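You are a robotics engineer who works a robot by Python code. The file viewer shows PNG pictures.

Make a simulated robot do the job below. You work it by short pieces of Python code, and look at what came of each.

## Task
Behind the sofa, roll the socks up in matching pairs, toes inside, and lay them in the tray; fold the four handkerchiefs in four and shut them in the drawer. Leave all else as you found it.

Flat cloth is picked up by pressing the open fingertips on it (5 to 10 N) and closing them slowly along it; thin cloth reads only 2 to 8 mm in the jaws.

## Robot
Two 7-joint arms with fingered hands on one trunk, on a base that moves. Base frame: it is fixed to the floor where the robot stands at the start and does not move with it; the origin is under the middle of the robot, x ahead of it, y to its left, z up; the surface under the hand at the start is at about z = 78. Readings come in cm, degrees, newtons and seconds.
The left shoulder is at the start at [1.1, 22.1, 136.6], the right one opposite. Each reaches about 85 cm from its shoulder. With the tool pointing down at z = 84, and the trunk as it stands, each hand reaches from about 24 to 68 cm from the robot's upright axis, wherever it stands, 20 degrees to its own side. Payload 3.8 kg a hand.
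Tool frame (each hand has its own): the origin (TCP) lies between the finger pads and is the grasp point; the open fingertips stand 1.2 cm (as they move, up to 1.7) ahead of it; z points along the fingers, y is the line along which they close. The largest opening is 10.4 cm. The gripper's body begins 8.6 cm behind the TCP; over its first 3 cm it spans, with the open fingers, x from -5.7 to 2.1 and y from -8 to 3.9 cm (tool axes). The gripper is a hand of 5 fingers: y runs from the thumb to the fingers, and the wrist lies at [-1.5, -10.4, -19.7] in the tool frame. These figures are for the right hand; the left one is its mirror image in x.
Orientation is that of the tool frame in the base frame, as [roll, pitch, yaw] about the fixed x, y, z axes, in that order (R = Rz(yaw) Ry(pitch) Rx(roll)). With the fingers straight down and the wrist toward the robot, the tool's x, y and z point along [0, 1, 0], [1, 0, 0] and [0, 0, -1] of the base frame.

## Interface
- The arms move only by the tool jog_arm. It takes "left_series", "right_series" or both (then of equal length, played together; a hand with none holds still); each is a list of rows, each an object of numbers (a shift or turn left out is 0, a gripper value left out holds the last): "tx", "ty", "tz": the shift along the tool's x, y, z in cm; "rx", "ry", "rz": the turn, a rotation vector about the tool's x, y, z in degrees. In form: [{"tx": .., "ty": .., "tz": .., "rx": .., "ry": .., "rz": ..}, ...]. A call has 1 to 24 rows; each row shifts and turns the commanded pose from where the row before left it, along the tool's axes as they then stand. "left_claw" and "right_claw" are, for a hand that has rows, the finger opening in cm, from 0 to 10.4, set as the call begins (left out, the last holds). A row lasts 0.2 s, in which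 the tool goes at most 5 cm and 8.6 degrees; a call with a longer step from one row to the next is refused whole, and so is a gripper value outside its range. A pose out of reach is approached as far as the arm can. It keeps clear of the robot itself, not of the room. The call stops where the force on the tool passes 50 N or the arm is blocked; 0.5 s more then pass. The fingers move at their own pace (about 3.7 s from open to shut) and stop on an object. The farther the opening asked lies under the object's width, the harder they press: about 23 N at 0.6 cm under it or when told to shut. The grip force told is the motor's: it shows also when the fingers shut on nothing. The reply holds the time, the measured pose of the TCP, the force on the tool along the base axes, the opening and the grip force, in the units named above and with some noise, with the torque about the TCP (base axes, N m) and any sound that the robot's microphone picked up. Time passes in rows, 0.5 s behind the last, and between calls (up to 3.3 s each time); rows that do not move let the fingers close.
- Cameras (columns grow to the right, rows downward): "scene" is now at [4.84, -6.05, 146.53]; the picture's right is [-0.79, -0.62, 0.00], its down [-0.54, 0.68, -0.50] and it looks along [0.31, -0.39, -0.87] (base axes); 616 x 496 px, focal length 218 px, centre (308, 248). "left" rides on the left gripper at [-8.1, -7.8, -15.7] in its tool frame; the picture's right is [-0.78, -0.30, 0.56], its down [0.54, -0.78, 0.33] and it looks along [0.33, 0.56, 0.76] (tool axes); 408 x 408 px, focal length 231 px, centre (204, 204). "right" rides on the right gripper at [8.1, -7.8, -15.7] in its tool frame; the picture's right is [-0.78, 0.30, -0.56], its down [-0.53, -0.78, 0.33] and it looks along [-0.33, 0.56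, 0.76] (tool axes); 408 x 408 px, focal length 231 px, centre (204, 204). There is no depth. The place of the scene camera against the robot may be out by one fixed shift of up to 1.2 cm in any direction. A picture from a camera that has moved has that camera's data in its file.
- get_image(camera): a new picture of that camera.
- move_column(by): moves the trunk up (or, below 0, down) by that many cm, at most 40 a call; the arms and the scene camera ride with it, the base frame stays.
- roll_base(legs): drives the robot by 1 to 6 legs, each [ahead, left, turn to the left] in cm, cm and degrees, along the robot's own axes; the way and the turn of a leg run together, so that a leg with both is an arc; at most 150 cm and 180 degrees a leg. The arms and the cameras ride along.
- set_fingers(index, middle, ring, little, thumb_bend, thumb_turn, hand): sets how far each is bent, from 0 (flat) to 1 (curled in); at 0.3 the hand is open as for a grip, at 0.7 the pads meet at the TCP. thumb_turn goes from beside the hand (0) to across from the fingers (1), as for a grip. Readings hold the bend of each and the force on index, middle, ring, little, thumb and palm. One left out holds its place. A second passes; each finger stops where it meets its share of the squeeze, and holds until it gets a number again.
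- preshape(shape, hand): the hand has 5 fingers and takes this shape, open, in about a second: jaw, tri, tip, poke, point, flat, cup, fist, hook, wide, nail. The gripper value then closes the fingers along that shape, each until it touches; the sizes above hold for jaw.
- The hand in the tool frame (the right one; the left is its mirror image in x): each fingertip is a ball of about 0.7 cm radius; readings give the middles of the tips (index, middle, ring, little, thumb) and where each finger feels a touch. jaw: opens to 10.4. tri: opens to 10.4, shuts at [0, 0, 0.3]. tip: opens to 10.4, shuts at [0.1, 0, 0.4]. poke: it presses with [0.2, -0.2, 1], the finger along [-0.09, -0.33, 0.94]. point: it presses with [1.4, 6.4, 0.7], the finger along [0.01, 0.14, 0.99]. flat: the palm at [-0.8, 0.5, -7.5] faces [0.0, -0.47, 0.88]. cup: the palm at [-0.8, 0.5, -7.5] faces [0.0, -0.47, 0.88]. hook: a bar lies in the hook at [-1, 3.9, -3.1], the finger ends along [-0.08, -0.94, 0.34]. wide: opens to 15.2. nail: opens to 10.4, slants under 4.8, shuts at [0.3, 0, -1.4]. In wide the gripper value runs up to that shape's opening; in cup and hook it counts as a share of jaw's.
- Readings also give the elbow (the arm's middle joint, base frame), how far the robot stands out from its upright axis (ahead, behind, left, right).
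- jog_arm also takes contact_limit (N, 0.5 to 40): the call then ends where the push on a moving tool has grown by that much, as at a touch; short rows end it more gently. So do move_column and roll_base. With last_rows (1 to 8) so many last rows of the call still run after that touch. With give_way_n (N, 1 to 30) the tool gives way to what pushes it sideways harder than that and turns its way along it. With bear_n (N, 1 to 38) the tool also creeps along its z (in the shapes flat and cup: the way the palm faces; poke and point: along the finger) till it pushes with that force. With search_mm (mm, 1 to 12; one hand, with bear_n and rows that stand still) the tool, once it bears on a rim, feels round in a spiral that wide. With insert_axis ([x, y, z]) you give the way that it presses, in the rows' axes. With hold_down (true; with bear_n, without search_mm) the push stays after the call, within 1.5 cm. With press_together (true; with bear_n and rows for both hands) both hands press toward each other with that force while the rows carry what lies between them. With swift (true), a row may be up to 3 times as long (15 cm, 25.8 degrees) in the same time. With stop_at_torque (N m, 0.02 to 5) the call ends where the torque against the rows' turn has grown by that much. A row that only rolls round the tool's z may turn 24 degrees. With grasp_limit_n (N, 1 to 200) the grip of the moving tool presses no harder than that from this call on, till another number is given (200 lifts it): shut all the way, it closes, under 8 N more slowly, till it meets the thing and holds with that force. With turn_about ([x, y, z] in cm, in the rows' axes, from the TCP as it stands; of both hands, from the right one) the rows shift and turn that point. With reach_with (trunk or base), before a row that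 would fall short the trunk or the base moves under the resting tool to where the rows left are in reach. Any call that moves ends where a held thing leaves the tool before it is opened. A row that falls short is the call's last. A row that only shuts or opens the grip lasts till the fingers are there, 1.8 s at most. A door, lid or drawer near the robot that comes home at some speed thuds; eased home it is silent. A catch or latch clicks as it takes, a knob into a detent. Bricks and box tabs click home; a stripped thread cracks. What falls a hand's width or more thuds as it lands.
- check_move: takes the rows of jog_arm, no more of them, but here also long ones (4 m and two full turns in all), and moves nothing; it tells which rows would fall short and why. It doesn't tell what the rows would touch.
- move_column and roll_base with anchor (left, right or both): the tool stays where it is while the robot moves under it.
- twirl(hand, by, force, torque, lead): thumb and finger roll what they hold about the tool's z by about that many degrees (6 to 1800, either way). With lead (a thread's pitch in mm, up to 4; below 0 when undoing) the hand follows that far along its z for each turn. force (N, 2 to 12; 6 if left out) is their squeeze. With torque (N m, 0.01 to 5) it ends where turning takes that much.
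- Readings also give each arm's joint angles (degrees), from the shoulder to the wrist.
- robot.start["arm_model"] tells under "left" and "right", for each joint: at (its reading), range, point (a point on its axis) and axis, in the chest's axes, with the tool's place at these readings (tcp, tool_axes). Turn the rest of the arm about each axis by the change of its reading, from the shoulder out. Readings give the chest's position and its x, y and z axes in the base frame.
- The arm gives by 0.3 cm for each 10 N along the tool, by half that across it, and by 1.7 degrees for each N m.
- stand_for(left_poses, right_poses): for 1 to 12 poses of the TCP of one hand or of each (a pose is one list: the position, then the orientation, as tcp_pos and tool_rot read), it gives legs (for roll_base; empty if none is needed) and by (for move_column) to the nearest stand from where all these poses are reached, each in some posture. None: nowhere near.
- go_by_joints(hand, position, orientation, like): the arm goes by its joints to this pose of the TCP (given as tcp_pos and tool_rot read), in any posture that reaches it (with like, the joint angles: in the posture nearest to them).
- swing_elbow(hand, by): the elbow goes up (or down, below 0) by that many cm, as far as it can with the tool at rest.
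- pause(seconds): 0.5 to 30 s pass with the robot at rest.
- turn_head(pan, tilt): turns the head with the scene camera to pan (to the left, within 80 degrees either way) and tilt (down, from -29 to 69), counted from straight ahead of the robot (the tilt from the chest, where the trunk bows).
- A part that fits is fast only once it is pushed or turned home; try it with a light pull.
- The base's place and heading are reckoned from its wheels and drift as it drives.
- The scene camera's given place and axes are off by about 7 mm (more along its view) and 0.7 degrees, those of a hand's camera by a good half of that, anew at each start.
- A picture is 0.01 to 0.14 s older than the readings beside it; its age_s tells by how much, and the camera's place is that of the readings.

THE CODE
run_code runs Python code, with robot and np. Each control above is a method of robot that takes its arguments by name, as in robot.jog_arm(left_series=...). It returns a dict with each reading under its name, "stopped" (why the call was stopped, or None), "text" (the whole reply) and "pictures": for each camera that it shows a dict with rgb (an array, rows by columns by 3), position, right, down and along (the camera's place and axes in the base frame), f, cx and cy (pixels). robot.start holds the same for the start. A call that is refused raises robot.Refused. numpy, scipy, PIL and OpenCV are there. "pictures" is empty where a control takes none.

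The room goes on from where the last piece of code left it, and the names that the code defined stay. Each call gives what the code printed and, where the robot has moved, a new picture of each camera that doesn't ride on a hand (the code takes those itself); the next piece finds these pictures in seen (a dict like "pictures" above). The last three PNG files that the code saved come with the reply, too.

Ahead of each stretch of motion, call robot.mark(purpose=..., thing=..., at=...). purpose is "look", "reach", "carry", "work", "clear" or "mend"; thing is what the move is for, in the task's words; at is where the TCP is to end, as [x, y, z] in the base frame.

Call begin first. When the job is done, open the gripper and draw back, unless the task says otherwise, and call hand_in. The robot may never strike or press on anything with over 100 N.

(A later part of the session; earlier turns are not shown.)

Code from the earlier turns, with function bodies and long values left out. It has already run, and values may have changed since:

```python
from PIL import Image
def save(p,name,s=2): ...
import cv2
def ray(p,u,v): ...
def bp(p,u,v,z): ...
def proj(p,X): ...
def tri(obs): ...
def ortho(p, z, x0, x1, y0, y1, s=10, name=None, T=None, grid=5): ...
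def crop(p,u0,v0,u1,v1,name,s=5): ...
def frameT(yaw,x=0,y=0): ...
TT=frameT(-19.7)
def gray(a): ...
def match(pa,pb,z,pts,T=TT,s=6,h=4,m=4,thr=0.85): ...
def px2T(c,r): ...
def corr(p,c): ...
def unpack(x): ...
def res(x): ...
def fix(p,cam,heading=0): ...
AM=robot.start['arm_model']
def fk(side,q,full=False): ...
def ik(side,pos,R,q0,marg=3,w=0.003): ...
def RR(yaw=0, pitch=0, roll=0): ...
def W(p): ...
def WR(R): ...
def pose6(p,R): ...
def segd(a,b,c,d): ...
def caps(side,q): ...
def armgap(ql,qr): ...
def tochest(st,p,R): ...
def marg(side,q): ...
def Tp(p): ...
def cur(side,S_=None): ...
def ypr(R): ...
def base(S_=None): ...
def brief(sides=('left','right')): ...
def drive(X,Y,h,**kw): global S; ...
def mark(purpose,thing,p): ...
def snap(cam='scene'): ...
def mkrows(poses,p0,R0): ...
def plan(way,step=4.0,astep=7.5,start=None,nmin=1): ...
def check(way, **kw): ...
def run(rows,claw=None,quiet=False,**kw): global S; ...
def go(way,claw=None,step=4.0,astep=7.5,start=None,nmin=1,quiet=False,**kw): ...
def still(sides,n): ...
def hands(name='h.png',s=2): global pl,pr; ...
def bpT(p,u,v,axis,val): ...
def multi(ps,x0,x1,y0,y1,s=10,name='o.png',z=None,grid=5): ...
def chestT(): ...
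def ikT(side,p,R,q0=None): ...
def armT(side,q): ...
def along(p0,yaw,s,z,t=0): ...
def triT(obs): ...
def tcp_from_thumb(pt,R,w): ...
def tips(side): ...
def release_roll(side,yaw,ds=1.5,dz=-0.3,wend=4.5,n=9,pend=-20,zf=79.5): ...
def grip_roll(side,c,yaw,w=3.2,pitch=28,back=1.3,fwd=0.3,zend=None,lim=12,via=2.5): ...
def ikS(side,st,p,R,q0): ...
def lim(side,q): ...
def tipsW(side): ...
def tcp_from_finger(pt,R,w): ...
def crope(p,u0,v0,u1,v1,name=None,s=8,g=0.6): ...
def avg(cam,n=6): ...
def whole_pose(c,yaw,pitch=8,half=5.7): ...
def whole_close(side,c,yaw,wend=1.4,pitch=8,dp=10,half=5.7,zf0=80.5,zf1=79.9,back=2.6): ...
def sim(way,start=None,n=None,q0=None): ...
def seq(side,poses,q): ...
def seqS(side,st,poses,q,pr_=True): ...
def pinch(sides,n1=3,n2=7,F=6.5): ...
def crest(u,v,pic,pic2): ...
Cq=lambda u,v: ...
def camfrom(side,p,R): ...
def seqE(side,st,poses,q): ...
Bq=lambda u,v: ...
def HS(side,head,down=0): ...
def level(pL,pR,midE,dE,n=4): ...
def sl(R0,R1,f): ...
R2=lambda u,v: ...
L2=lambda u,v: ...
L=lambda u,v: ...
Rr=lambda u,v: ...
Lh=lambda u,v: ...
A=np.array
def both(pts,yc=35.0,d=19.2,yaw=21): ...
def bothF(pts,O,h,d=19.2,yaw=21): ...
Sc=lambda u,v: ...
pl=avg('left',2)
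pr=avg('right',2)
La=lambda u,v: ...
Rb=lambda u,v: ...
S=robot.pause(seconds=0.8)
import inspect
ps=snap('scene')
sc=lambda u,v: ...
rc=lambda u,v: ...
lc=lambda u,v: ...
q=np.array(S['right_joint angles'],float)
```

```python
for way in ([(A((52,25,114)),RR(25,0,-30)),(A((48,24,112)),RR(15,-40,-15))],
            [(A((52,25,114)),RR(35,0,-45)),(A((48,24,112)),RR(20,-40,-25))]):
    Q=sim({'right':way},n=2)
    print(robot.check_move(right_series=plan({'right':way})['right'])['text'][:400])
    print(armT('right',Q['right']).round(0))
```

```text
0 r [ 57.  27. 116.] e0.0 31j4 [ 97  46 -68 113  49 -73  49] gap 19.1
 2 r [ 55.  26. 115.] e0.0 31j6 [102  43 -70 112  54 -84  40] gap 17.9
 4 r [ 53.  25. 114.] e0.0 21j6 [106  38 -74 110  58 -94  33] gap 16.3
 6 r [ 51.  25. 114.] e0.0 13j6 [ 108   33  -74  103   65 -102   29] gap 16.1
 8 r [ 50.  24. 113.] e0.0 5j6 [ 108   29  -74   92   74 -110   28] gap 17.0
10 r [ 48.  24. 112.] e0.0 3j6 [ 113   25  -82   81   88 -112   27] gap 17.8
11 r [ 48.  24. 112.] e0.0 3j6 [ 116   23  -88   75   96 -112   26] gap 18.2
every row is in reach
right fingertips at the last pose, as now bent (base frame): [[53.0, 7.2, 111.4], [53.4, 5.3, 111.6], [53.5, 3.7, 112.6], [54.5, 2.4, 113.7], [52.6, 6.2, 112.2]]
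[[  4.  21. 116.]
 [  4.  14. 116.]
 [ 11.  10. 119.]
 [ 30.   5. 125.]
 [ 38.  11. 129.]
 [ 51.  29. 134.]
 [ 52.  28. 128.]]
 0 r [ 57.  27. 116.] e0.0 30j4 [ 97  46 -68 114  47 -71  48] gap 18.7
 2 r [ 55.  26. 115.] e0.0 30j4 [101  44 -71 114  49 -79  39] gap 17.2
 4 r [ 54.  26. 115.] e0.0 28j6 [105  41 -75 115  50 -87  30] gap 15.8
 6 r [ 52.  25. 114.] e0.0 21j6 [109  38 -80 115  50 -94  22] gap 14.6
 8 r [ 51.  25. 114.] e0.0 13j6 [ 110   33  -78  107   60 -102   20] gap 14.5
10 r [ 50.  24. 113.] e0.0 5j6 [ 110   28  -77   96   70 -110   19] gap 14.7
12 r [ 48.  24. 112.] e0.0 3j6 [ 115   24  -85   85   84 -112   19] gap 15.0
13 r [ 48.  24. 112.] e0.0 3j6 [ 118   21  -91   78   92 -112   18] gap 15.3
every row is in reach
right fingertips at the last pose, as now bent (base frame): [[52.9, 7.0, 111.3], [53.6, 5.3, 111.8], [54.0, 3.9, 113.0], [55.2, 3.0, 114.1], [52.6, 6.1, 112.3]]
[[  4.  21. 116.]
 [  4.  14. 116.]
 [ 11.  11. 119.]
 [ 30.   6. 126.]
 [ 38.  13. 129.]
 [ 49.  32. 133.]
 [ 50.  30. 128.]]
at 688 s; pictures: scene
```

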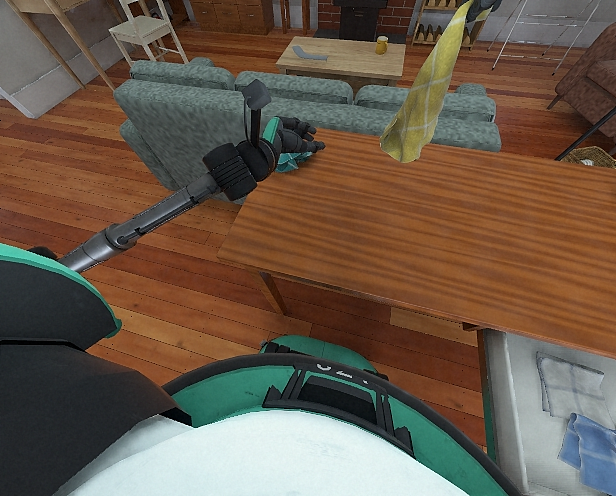

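```python
mark('carry','yellow handkerchief',(48,24,110))
go({'right':[(A((52,25,113)),RR(20,0,-30)),(A((48,24,110)),RR(10,-38,-15))]})
print(S['right_fingertips'])
ps=snap('scene');hands('h.png',2)
crop(ps,330,0,530,230,'s.png',5)
```

```text
t 690.5 stopped: None base [-0.9 35.8  0. ] chest [ -0.2  35.8 116.7] bow 7.2
  right [ 48.01  24.04 109.97] ypr [  9.8 -38.  -15.2] F [ 0.  -0.4 -0.2] w 0.0 g 12.2 ff [0.0, 0.1, 0.0, 0.1, 0.0, 0.0] q [116, 25, -91, 78, 96, -109, 33]
  ! right joints allow a turn about the tool's z of: [80.0, -80.0]
[[0.88, 0.14, 0.41], [-1.08, 0.3, 0.39], [-2.75, -0.01, -0.03], [-4.37, 0.11, -1.18], [-0.25, -0.62, 0.27]]
at 691 s; pictures: scene, h.png, s.png
```

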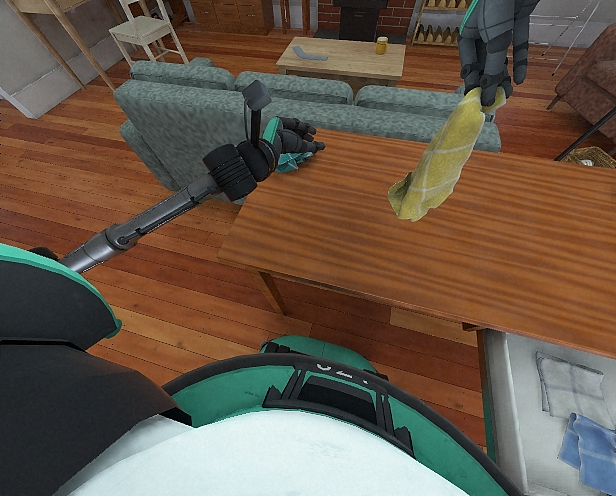

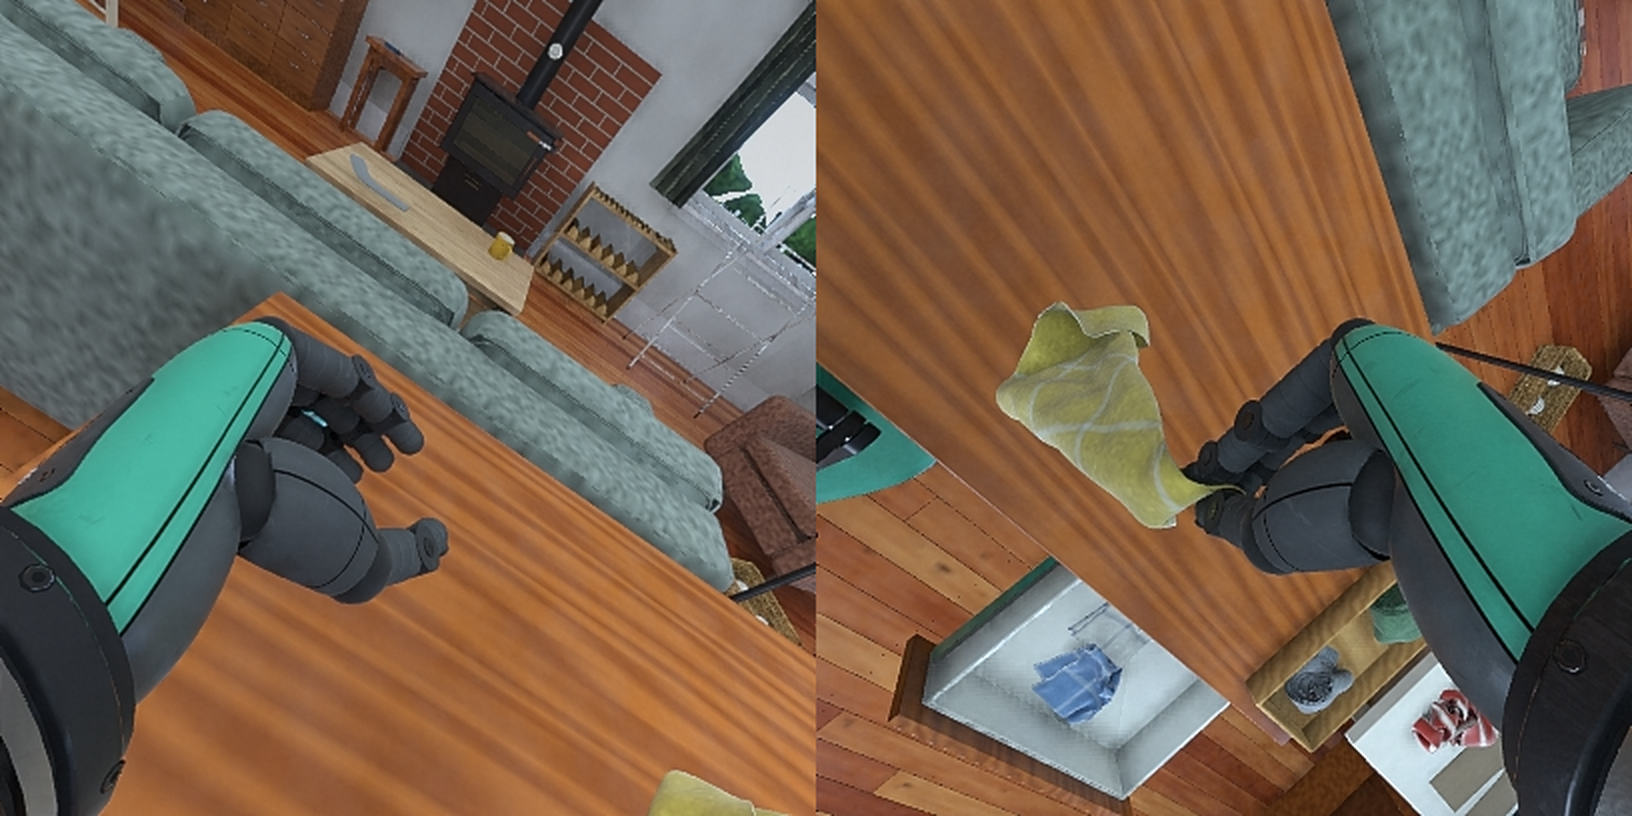

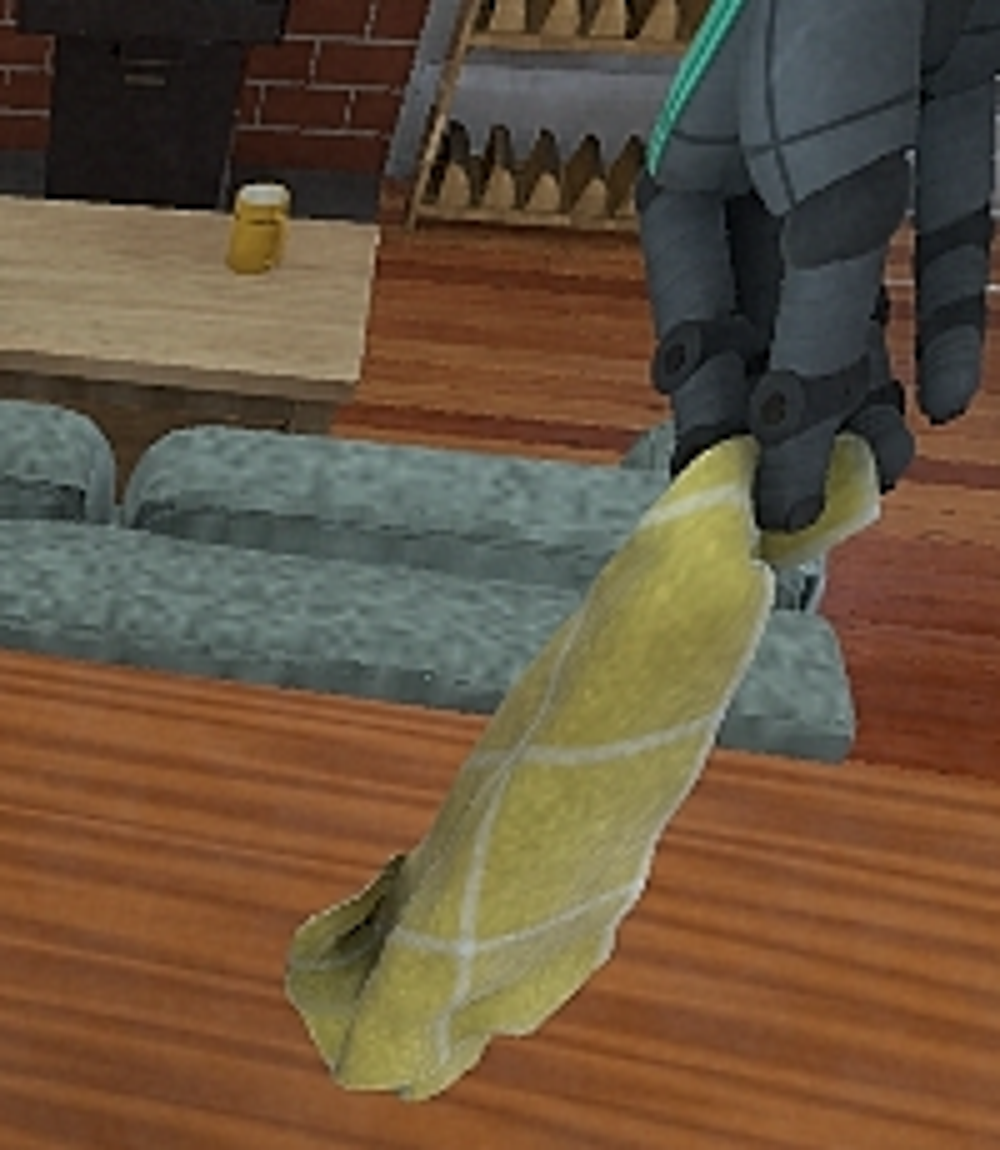

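```python
crop(pr,80,140,230,280,'r.png',8)
for q in (ps,pr): print(Tp(q['position']).round(1),(TT[:3,:3].T@q['along']).round(2),(TT[:3,:3].T@q['down']).round(2))
sc=lambda u,v:(ps,330+u/5,v/5)
# epipolar lines of scene features into the right picture
im=np.array(Image.open('r.png'))
for k,(u,v) in enumerate([(515,760),(465,950),(720,722),(640,885),(612,955),(525,1035),(770,570),(440,1060)]):
    o,d=ray(ps,330+u/5,v/5);pts=[(proj(pr,o+d*t)-[80,140])*8 for t in np.arange(35,60,1.)]
    for a,b in zip(pts,pts[1:]): cv2.line(im,tuple(int(x) for x in a),tuple(int(x) for x in b),(255,0,0),1)
    for t in (42,48,54):
        a=(proj(pr,o+d*t)-[80,140])*8;cv2.putText(im,f'{k}:{t}',tuple(int(x) for x in a),0,0.45,(255,255,255),1)
Image.fromarray(im).save('r2.png')
```

```text
[ 11.7  38.1 126.6] [ 0.46  0.15 -0.88] [-0.85 -0.21 -0.48]
[ 48.   36.  124.9] [ 0.13 -0.51 -0.85] [-0.61 -0.72  0.33]
at 691 s; pictures: r.png, r2.png
```

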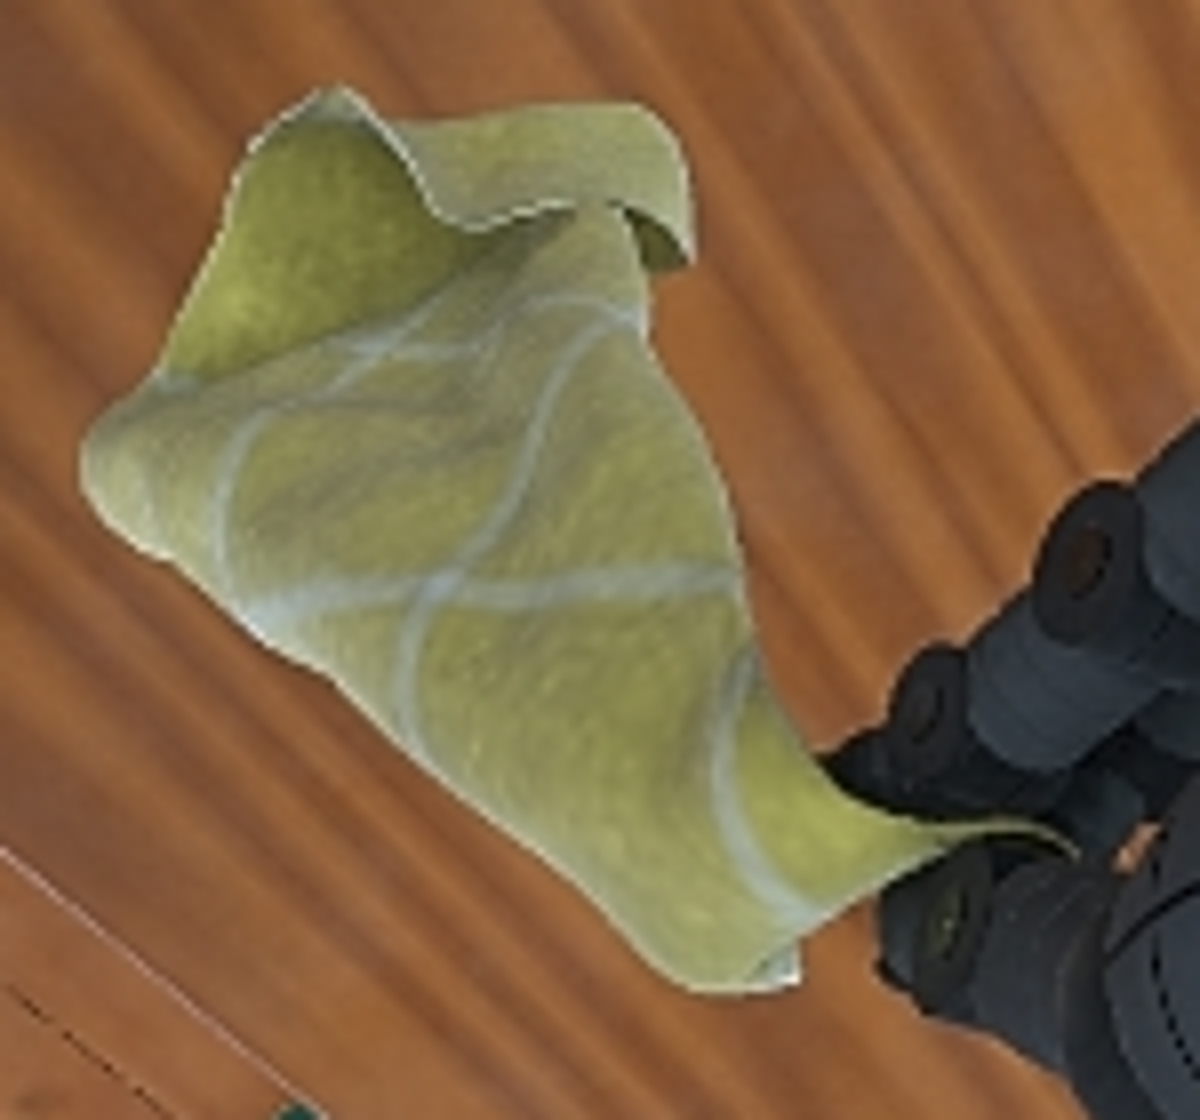

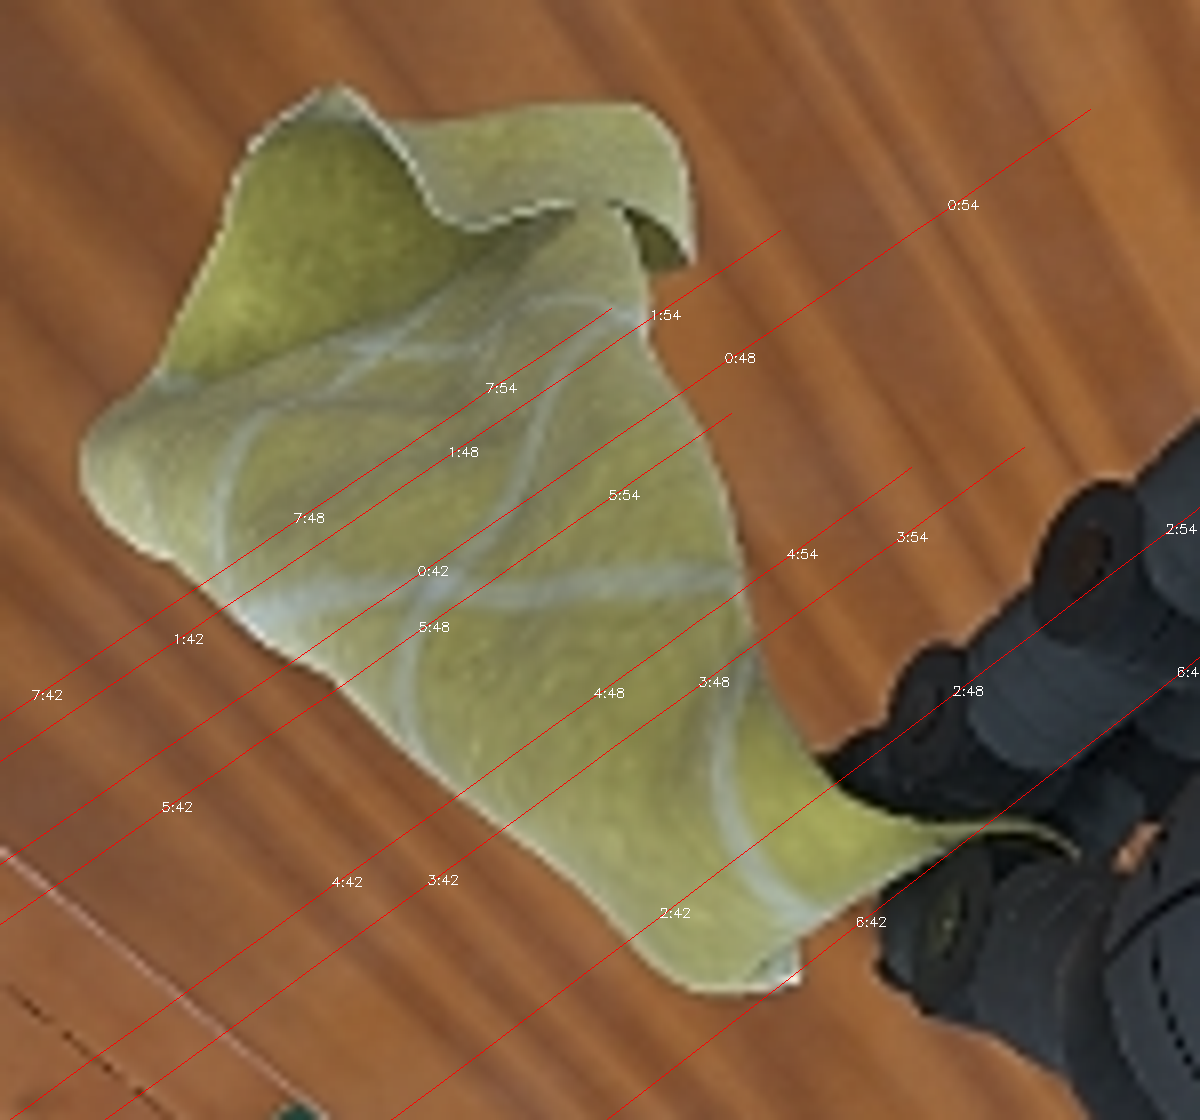

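```python
mark('work','yellow handkerchief (shake it out)',(50,22,115))
go({'right':[(A((50,22,115)),RR(15,10,0))]},quiet=True)
p,R=cur('right');d=R.T@A([np.cos(np.radians(30)),np.sin(np.radians(30)),0])
rows=[dict(tx=float(d[0]*a),ty=float(d[1]*a),tz=float(d[2]*a)) for a in (7,-14,14,-14,7,0,0,0)]
S=robot.jog_arm(right_series=rows,swift=True);brief(['right'])
print(S['right_fingertips'])
ps=snap('scene');hands('h.png',2)
crop(ps,330,0,530,230,'s.png',5)
```

```text
t 695.6 stopped: None base [-0.9 35.8  0. ] chest [ -0.3  35.7 116.8] bow 7.1
  right [ 49.98  21.95 115.04] ypr [15.1 10.3 -0.1] F [0.2 0.1 0. ] w 0.0 g 11.9 ff [0.1, 0.1, 0.0, 0.0, 0.1, 0.0] q [116, 58, -82, 118, 76, -74, 48]
  ! right joints allow a turn about the tool's z of: [160.0, -190.0]
[[0.88, 0.14, 0.41], [-1.08, 0.3, 0.39], [-2.68, -0.03, -0.03], [-4.37, 0.11, -1.18], [-0.25, -0.62, 0.27]]
at 698 s; pictures: scene, h.png, s.png
```

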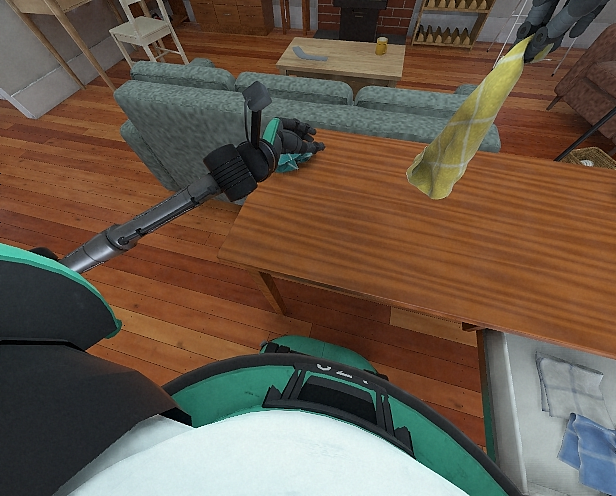

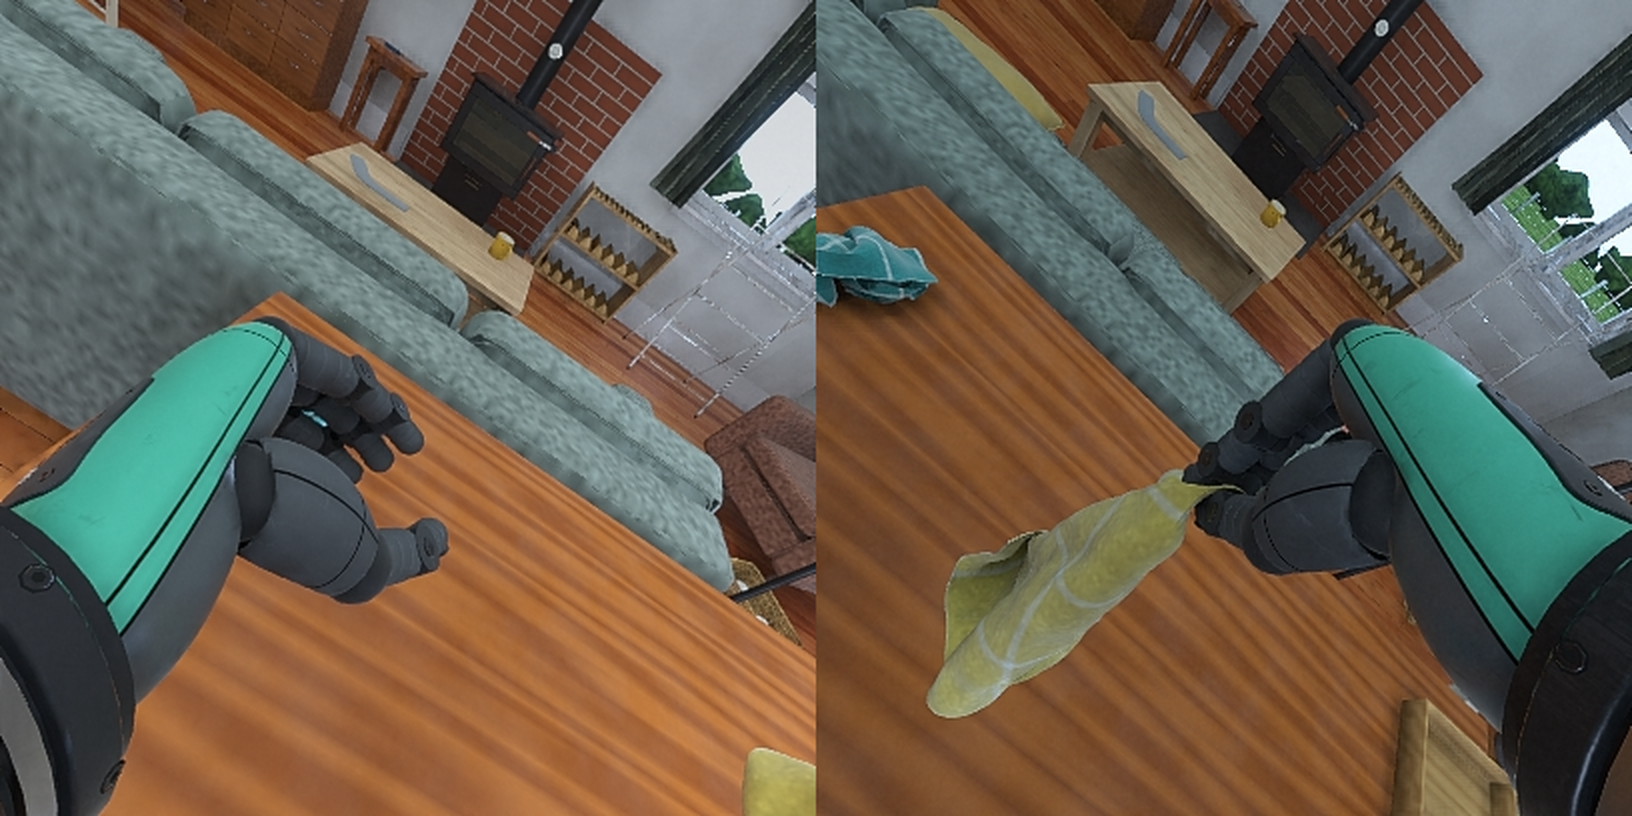

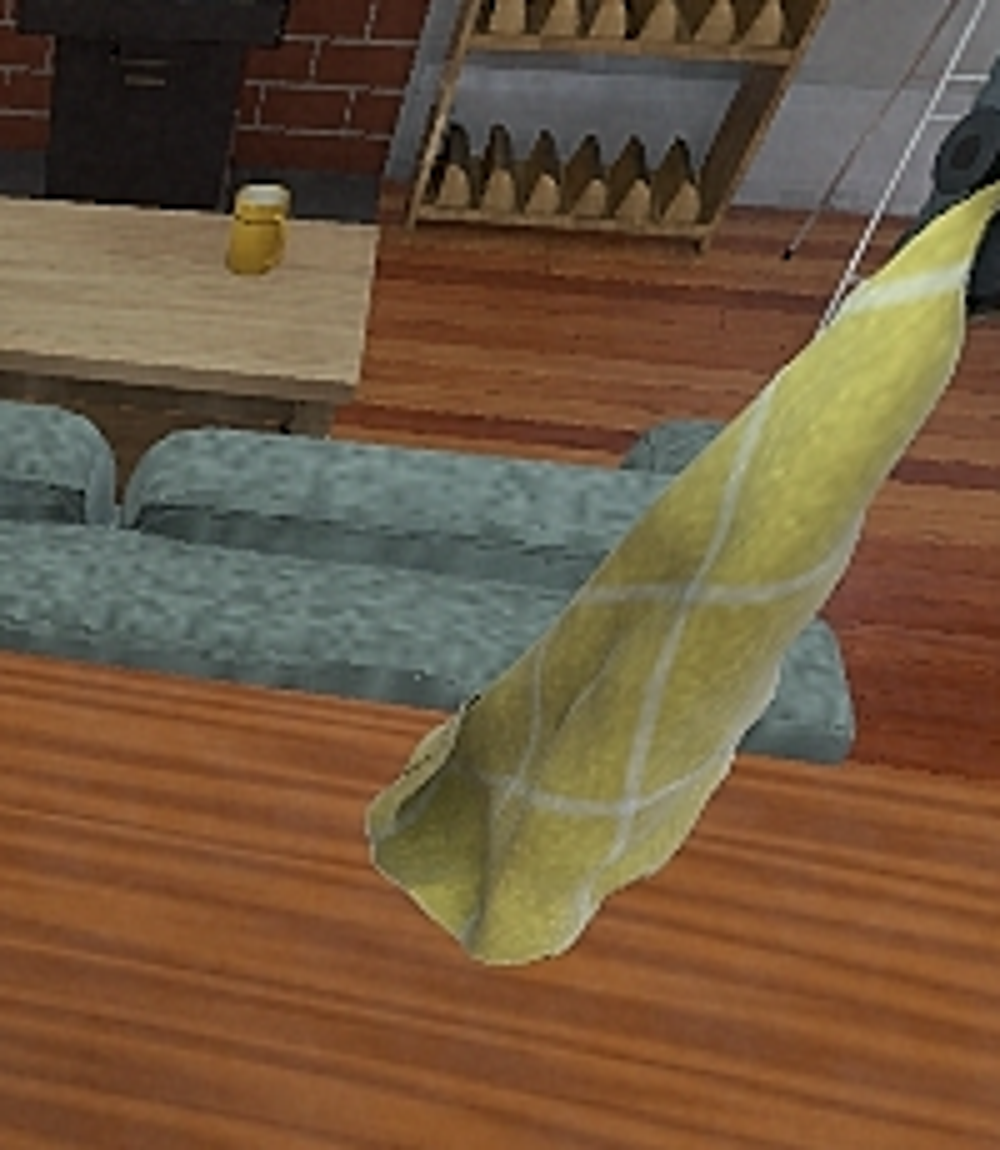

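```python
way=[(A((54,27,114)),RR(75,15,0)),(A((57,31,113)),RR(135,12,0))]
Q=sim({'right':way},n=3)
print(armT('right',Q['right']).round(0))
print(proj(pl,W((57,31,92))),proj(pl,W((57,31,102))),proj(ps,W((57,31,113))))
```

```text
0 r [ 51.  23. 115.] e0.0 28j4 [114  59 -81 116  79 -69  40] gap 25.8
 3 r [ 52.  24. 115.] e0.0 37j4 [108  57 -77 107  95 -60  10] gap 24.7
 6 r [ 53.  26. 114.] e0.0 51j4 [101  50 -72  93 112 -63 -21] gap 23.7
 9 r [ 55.  28. 114.] e0.0 38j6 [ 99  38 -68  74 123 -77 -47] gap 22.3
12 r [ 56.  29. 113.] e0.0 18j6 [102  21 -68  46 126 -97 -70] gap 20.7
15 r [ 57.  31. 113.] e1.8 3j6 [ 113    2 -110   14  161 -112 -100] gap 19.0
16 r [ 57.  31. 113.] e3.0 3j6 [ 114    2 -111   17  161 -112 -105] gap 18.4
[[  4.  21. 116.]
 [  4.  14. 116.]
 [ 12.  13. 119.]
 [ 32.  15. 124.]
 [ 42.  15. 127.]
 [ 64.  21. 130.]
 [ 62.  24. 127.]]
[315.65336013 321.97984206] [403.46248764 287.72478904] [438.10453498  37.06556349]
at 698 s; pictures: none, as the robot has not moved
```

```python
way={'right':[(A((48,25,113)),RR(75,20,0)),(A((47,28,111)),RR(135,25,0))],'left':[(A((50,48,96)),HS('left',-65,25)),(A((47,48,95)),HS('left',-85,25))]}
Q=sim(way,n=3)
print(armT('right',Q['right']).round(0))
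```

```text
0 r [ 50.  22. 115.] e0.0 26j4 [114  61 -81 118  79 -68  40] l [53. 48. 97.] e0.0 14j4 [ 21  52 -32 130   3 -51 126] gap 26.2
 3 r [ 49.  23. 114.] e0.0 29j4 [108  65 -77 115  95 -57  12] l [52. 48. 97.] e0.0 14j4 [ 20  57 -32 130   7 -43 125] gap 26.4
 6 r [ 48.  24. 113.] e0.0 36j4 [100  63 -72 108 116 -56 -20] l [51. 48. 96.] e0.0 14j4 [ 19  61 -32 130  12 -36 124] gap 25.5
 9 r [ 48.  26. 113.] e0.0 33j5 [ 94  56 -68  96 131 -68 -46] l [49. 48. 96.] e0.0 16j4 [ 21  67 -34 128  18 -27 120] gap 24.3
12 r [ 47.  27. 112.] e0.0 26j5 [ 92  44 -66  80 138 -86 -64] l [48. 48. 95.] e0.0 18j4 [ 27  72 -41 126  29 -17 113] gap 22.9
15 r [ 47.  28. 111.] e0.0 10j6 [  94   30  -67   62  141 -105  -78] l [47. 48. 95.] e0.0 21j4 [ 45  77 -61 123  51  -8  93] gap 21.4
16 r [ 47.  28. 111.] e0.0 3j6 [  94   25  -68   55  141 -112  -83] l [47. 48. 95.] e0.0 22j4 [ 57  78 -73 122  70  -5  75] gap 20.9
[[  4.  21. 116.]
 [  4.  14. 116.]
 [ 12.  10. 116.]
 [ 31.   4. 116.]
 [ 42.   6. 118.]
 [ 61.  16. 124.]
 [ 57.  20. 122.]]
at 698 s; pictures: none, as the robot has not moved
```

```python
way={'right':[(A((49,25,113)),RR(75,16,-7)),(A((48,28,111)),RR(130,20,-15))],'left':[(A((50,48,96)),HS('left',-65,25)),(A((47,48,95)),HS('left',-82,25))]}
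Q=sim(way,n=8)
mark('reach','yellow handkerchief, second corner',(47,48,95))
go(way)
print(S['right_fingertips'])
ps=snap('scene');hands('h.png',2)
crop(ps,300,0,500,230,'s.png',5)
```

```text
0 r [ 50.  22. 115.] e0.0 26j4 [114  60 -81 118  79 -69  40] l [53. 48. 97.] e0.0 14j4 [ 21  52 -32 130   3 -50 126] gap 26.3
 8 r [ 49.  25. 113.] e0.0 42j5 [ 97  57 -70 101 122 -63 -43] l [50. 48. 96.] e0.0 15j4 [ 20  66 -33 129  17 -28 121] gap 24.4
14 r [ 48.  28. 111.] e0.0 22j6 [ 92  38 -65  74 138 -93 -86] l [47. 48. 95.] e0.0 20j4 [ 40  77 -56 124  45  -9  98] gap 21.6
t 701.9 stopped: None base [-0.9 35.8  0. ] chest [ -0.2  35.8 116.6] bow 7.2
  right [ 48.01  28.   110.97] ypr [130.3  20.1 -15.5] F [ 0.3 -0.5 -0.3] w 0.0 g 12.0 ff [0.0, 0.1, 0.0, 0.0, 0.0, 0.1] q [93, 38, -66, 75, 139, -93, -86]
  left [47.09 48.1  94.95] ypr [  8.2   0.1 -64.9] F [-0.7 -1.3  0.3] w 2.9 g 0.0 ff [0.0, 0.1, 0.1, 0.0, 0.0, 0.0] q [38, 77, -54, 124, 47, -9, 96]
  ! left joints allow a turn about the tool's z of: [360.0, -170.0]
  ! right joints allow a turn about the tool's z of: [270.0, -80.0]
[[0.8, 0.01, 0.37], [-1.08, 0.45, 0.56], [-2.68, -0.03, -0.03], [-4.37, 0.11, -1.18], [-0.41, -0.63, 0.31]]
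at 703 s; pictures: scene, h.png, s.png
```

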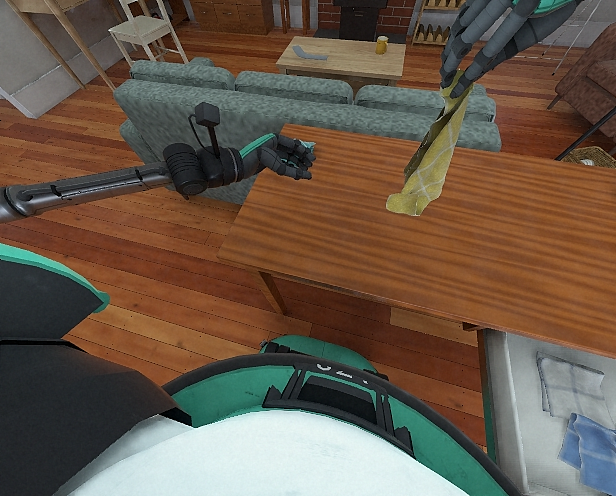

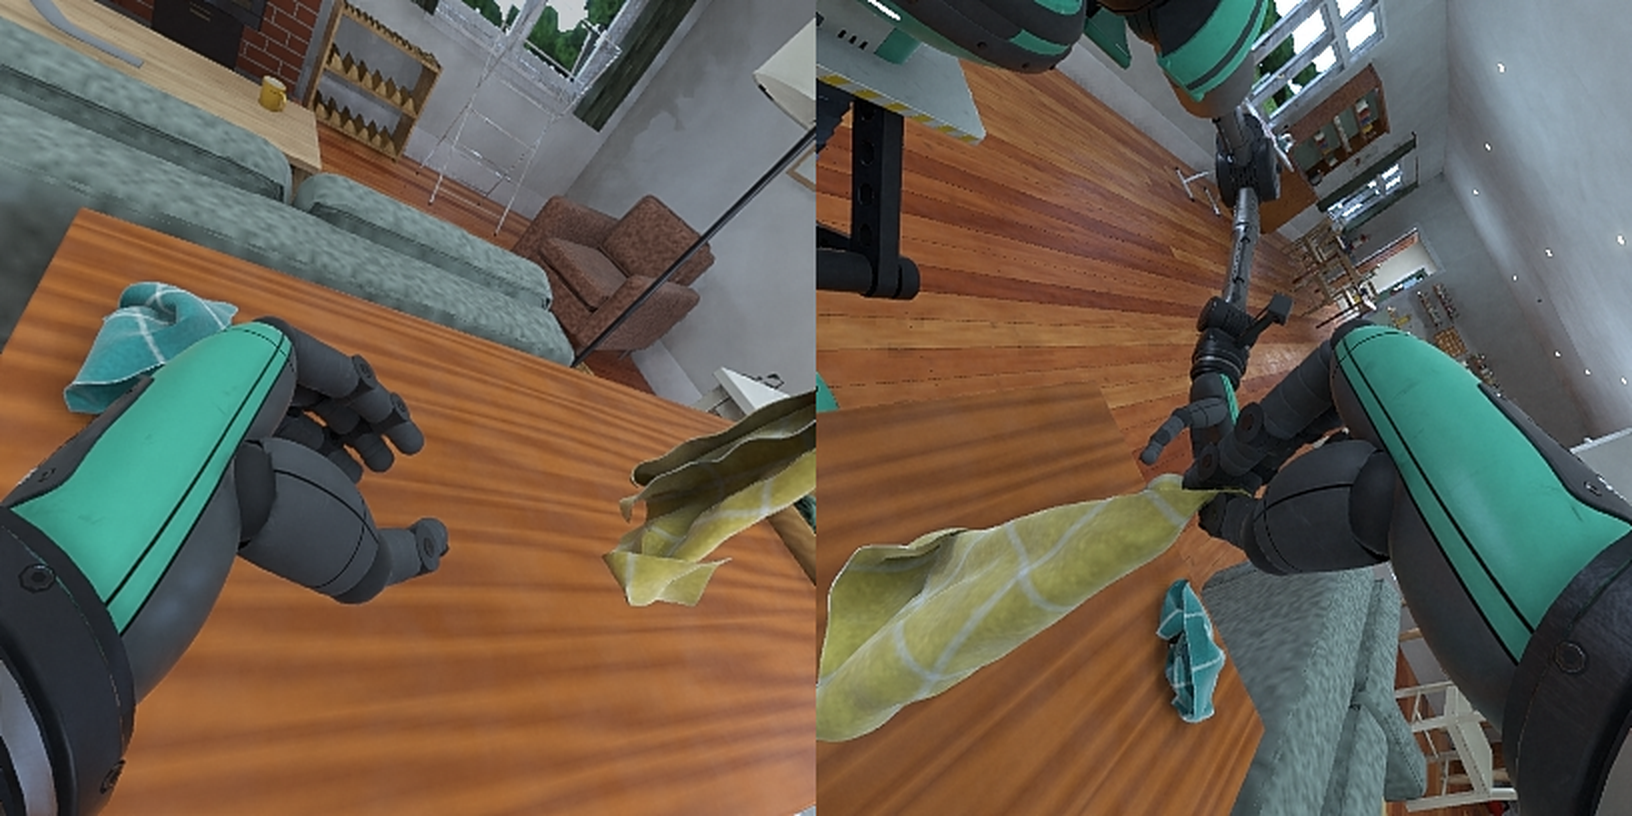

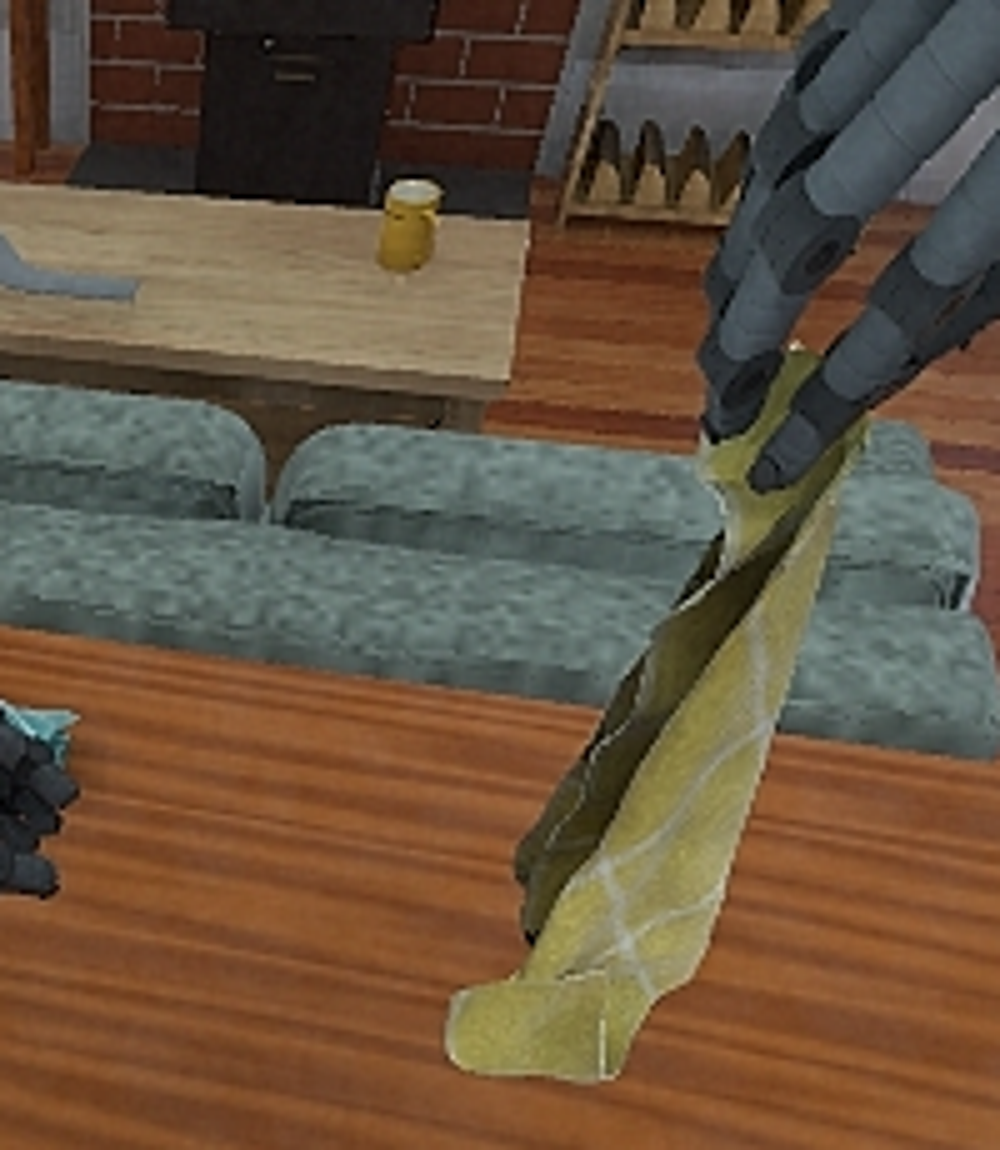

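```python
crop(pl,285,180,408,320,'l.png',9)
crop(ps,375,120,465,230,'s.png',10)
print(Tp(pl['position']).round(1),(TT[:3,:3].T@pl['along']).round(2),(TT[:3,:3].T@pl['down']).round(2))
```

```text
[ 37.6  57.6 108.9] [ 0.62 -0.47 -0.62] [-0.76 -0.18 -0.62]
at 703 s; pictures: l.png, s.png
```

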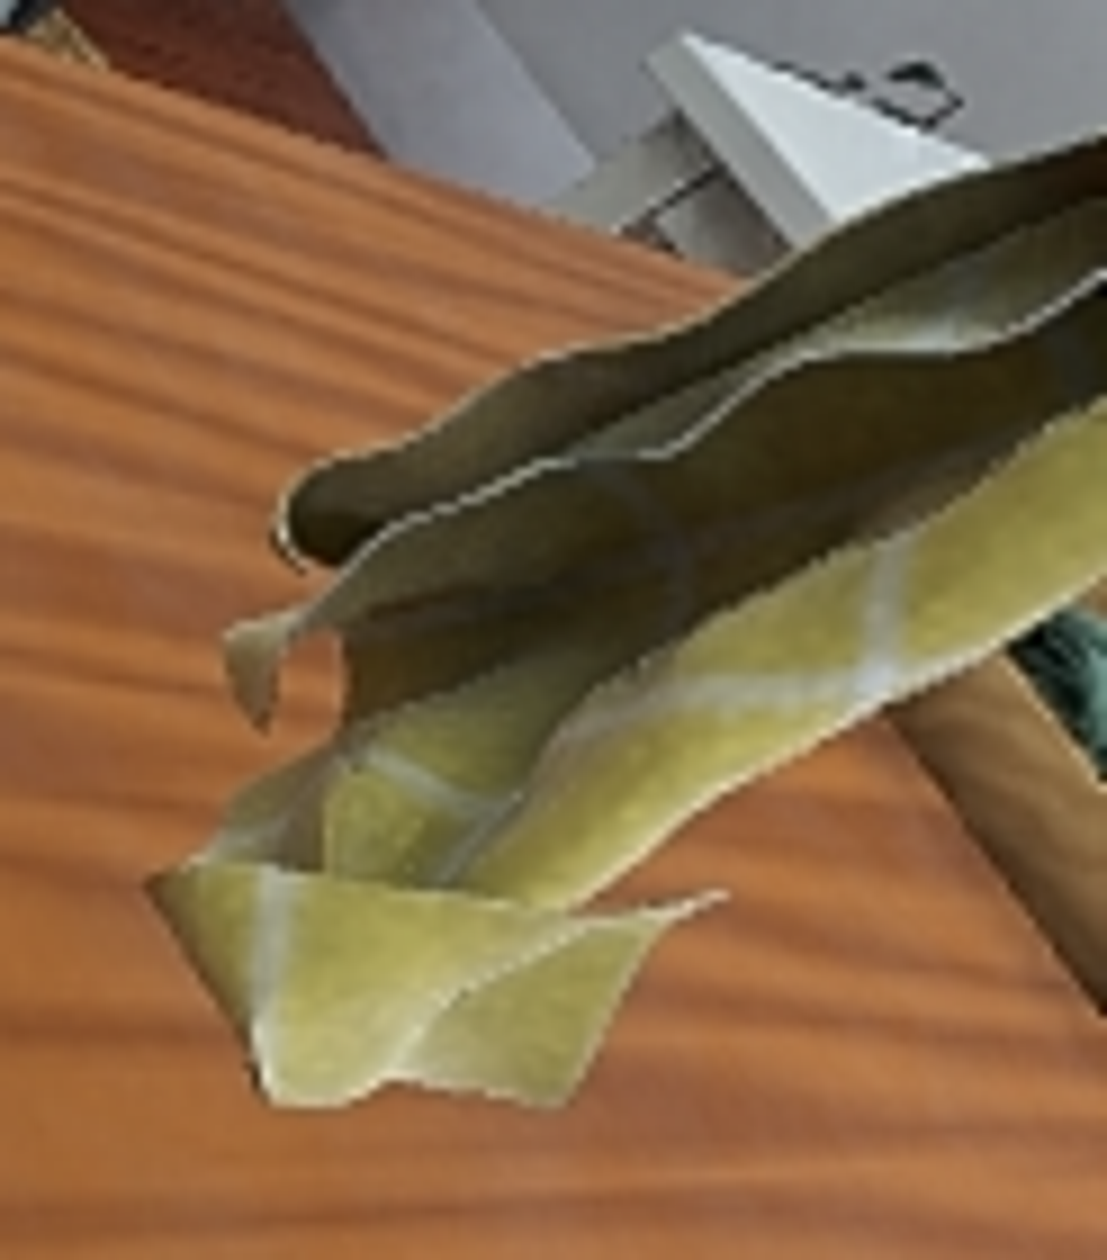

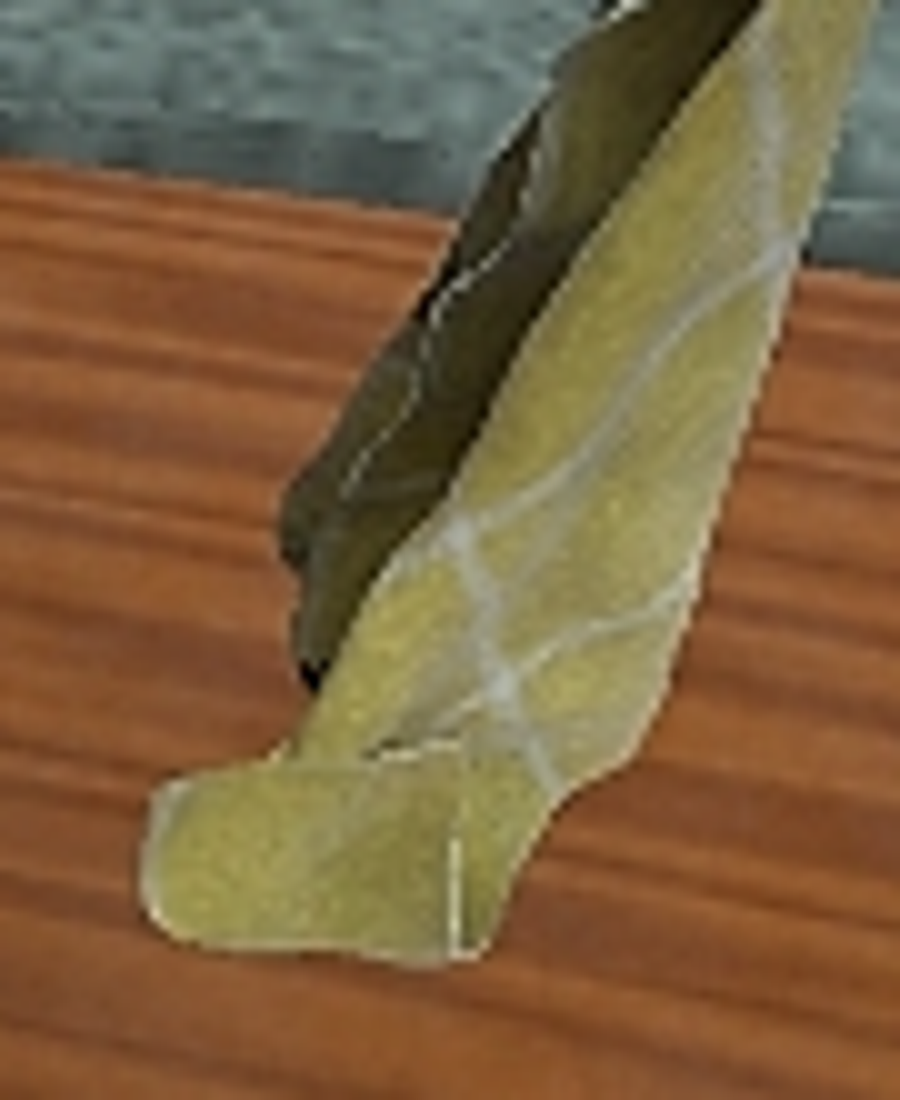

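```python
sc=lambda u,v:(ps,375+u/10,120+v/10); lc=lambda u,v:(pl,285+u/9,180+v/9)
print('D tip',triT([sc(460,740),lc(725,893)]))
print('cuff',triT([sc(455,955),lc(560,1100)]))
print('L hem18',triT([sc(345,495),lc(590,460)]))
print('L hem12',triT([sc(525,215),lc(940,340)]),triT([sc(440,305),lc(940,340)]))
print('U curl',triT([sc(285,535),lc(280,530)]))
for pt in [(225,635),(265,725),(300,625),(400,520)]:
    o,d=ray(pl,*lc(*pt)[1:]);print(pt,[ (t,((proj(ps,o+d*t)-[375,120])*10).round().tolist(),Tp(o+d*t).round(1).tolist()) for t in (34,35,36,37)])
```

```text
D tip (array([44.62, 25.69, 94.82]), np.float64(1.1))
cuff (array([43.45, 23.89, 90.25]), np.float64(1.0))
L hem18 (array([48.9 , 28.62, 97.19]), np.float64(6.3))
L hem12 (array([ 48.82,  27.81, 101.98]), np.float64(2.1)) (array([ 48.04,  28.77, 101.59]), np.float64(4.4))
U curl (array([50.86, 28.79, 93.47]), np.float64(0.7))
(225, 635) [(34, [202.0, 594.0], [49.4, 30.2, 92.7]), (35, [235.0, 605.0], [49.8, 29.4, 92.3]), (36, [268.0, 617.0], [50.1, 28.6, 91.8]), (37, [300.0, 628.0], [50.5, 27.8, 91.3])]
(265, 725) [(34, [210.0, 650.0], [48.2, 29.8, 92.4]), (35, [243.0, 663.0], [48.5, 29.0, 92.0]), (36, [276.0, 676.0], [48.8, 28.2, 91.5]), (37, [308.0, 688.0], [49.1, 27.4, 91.0])]
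(300, 625) [(34, [242.0, 576.0], [49.2, 29.6, 93.6]), (35, [277.0, 588.0], [49.5, 28.8, 93.1]), (36, [311.0, 599.0], [49.9, 28.0, 92.6]), (37, [344.0, 610.0], [50.2, 27.2, 92.2])]
(400, 520) [(34, [306.0, 487.0], [49.9, 29.0, 95.3]), (35, [343.0, 497.0], [50.3, 28.2, 94.9]), (36, [380.0, 507.0], [50.7, 27.3, 94.5]), (37, [415.0, 516.0], [51.0, 26.5, 94.1])]
at 703 s; pictures: none, as the robot has not moved
```

```python
for pt in [(145,880),(275,875),(270,1090),(400,890),(350,740),(600,690),(880,690)]:
    o,d=ray(pl,*lc(*pt)[1:]);print(pt,[ (((proj(ps,o+d*t)-[375,120])*10).round().astype(int).tolist(),Tp(o+d*t).round(1).tolist()) for t in (33,35,37)])
way={'left':[(A((49.2,35.5,92.0)),HS('left',-92,15))]}
Q=sim(way,n=3)
```

```text
(145, 880) [([92, 751], [46.6, 31.6, 90.7]), ([155, 780], [47.1, 30.0, 89.6]), ([214, 808], [47.6, 28.5, 88.5])]
(275, 875) [([156, 733], [46.1, 30.6, 92.0]), ([223, 763], [46.6, 29.0, 91.0]), ([288, 791], [47.1, 27.4, 89.9])]
(270, 1090) [([114, 863], [43.7, 30.9, 90.6]), ([179, 898], [44.1, 29.2, 89.5]), ([242, 932], [44.4, 27.6, 88.4])]
(400, 890) [([213, 727], [45.4, 29.8, 93.1]), ([284, 758], [45.9, 28.1, 92.1]), ([353, 787], [46.4, 26.4, 91.1])]
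(350, 740) [([214, 636], [47.3, 30.1, 93.6]), ([285, 662], [47.9, 28.4, 92.7]), ([353, 688], [48.5, 26.7, 91.8])]
(600, 690) [([339, 566], [46.8, 28.6, 96.3]), ([420, 591], [47.4, 26.8, 95.5]), ([499, 615], [47.9, 25.1, 94.7])]
(880, 690) [([462, 520], [45.7, 27.3, 98.6]), ([555, 545], [46.1, 25.5, 98.0]), ([646, 570], [46.6, 23.7, 97.4])]
 0 l [48. 45. 94.] e0.0 23j4 [ 42  71 -58 121  48  -9  93] gap 20.0
 3 l [49. 36. 92.] e0.0 36j4 [ 54  53 -75 108  52  -1  89] gap 16.4
 3 l [49. 36. 92.] e0.0 36j4 [ 54  53 -75 108  52  -1  89] gap 16.4
at 703 s; pictures: none, as the robot has not moved
```

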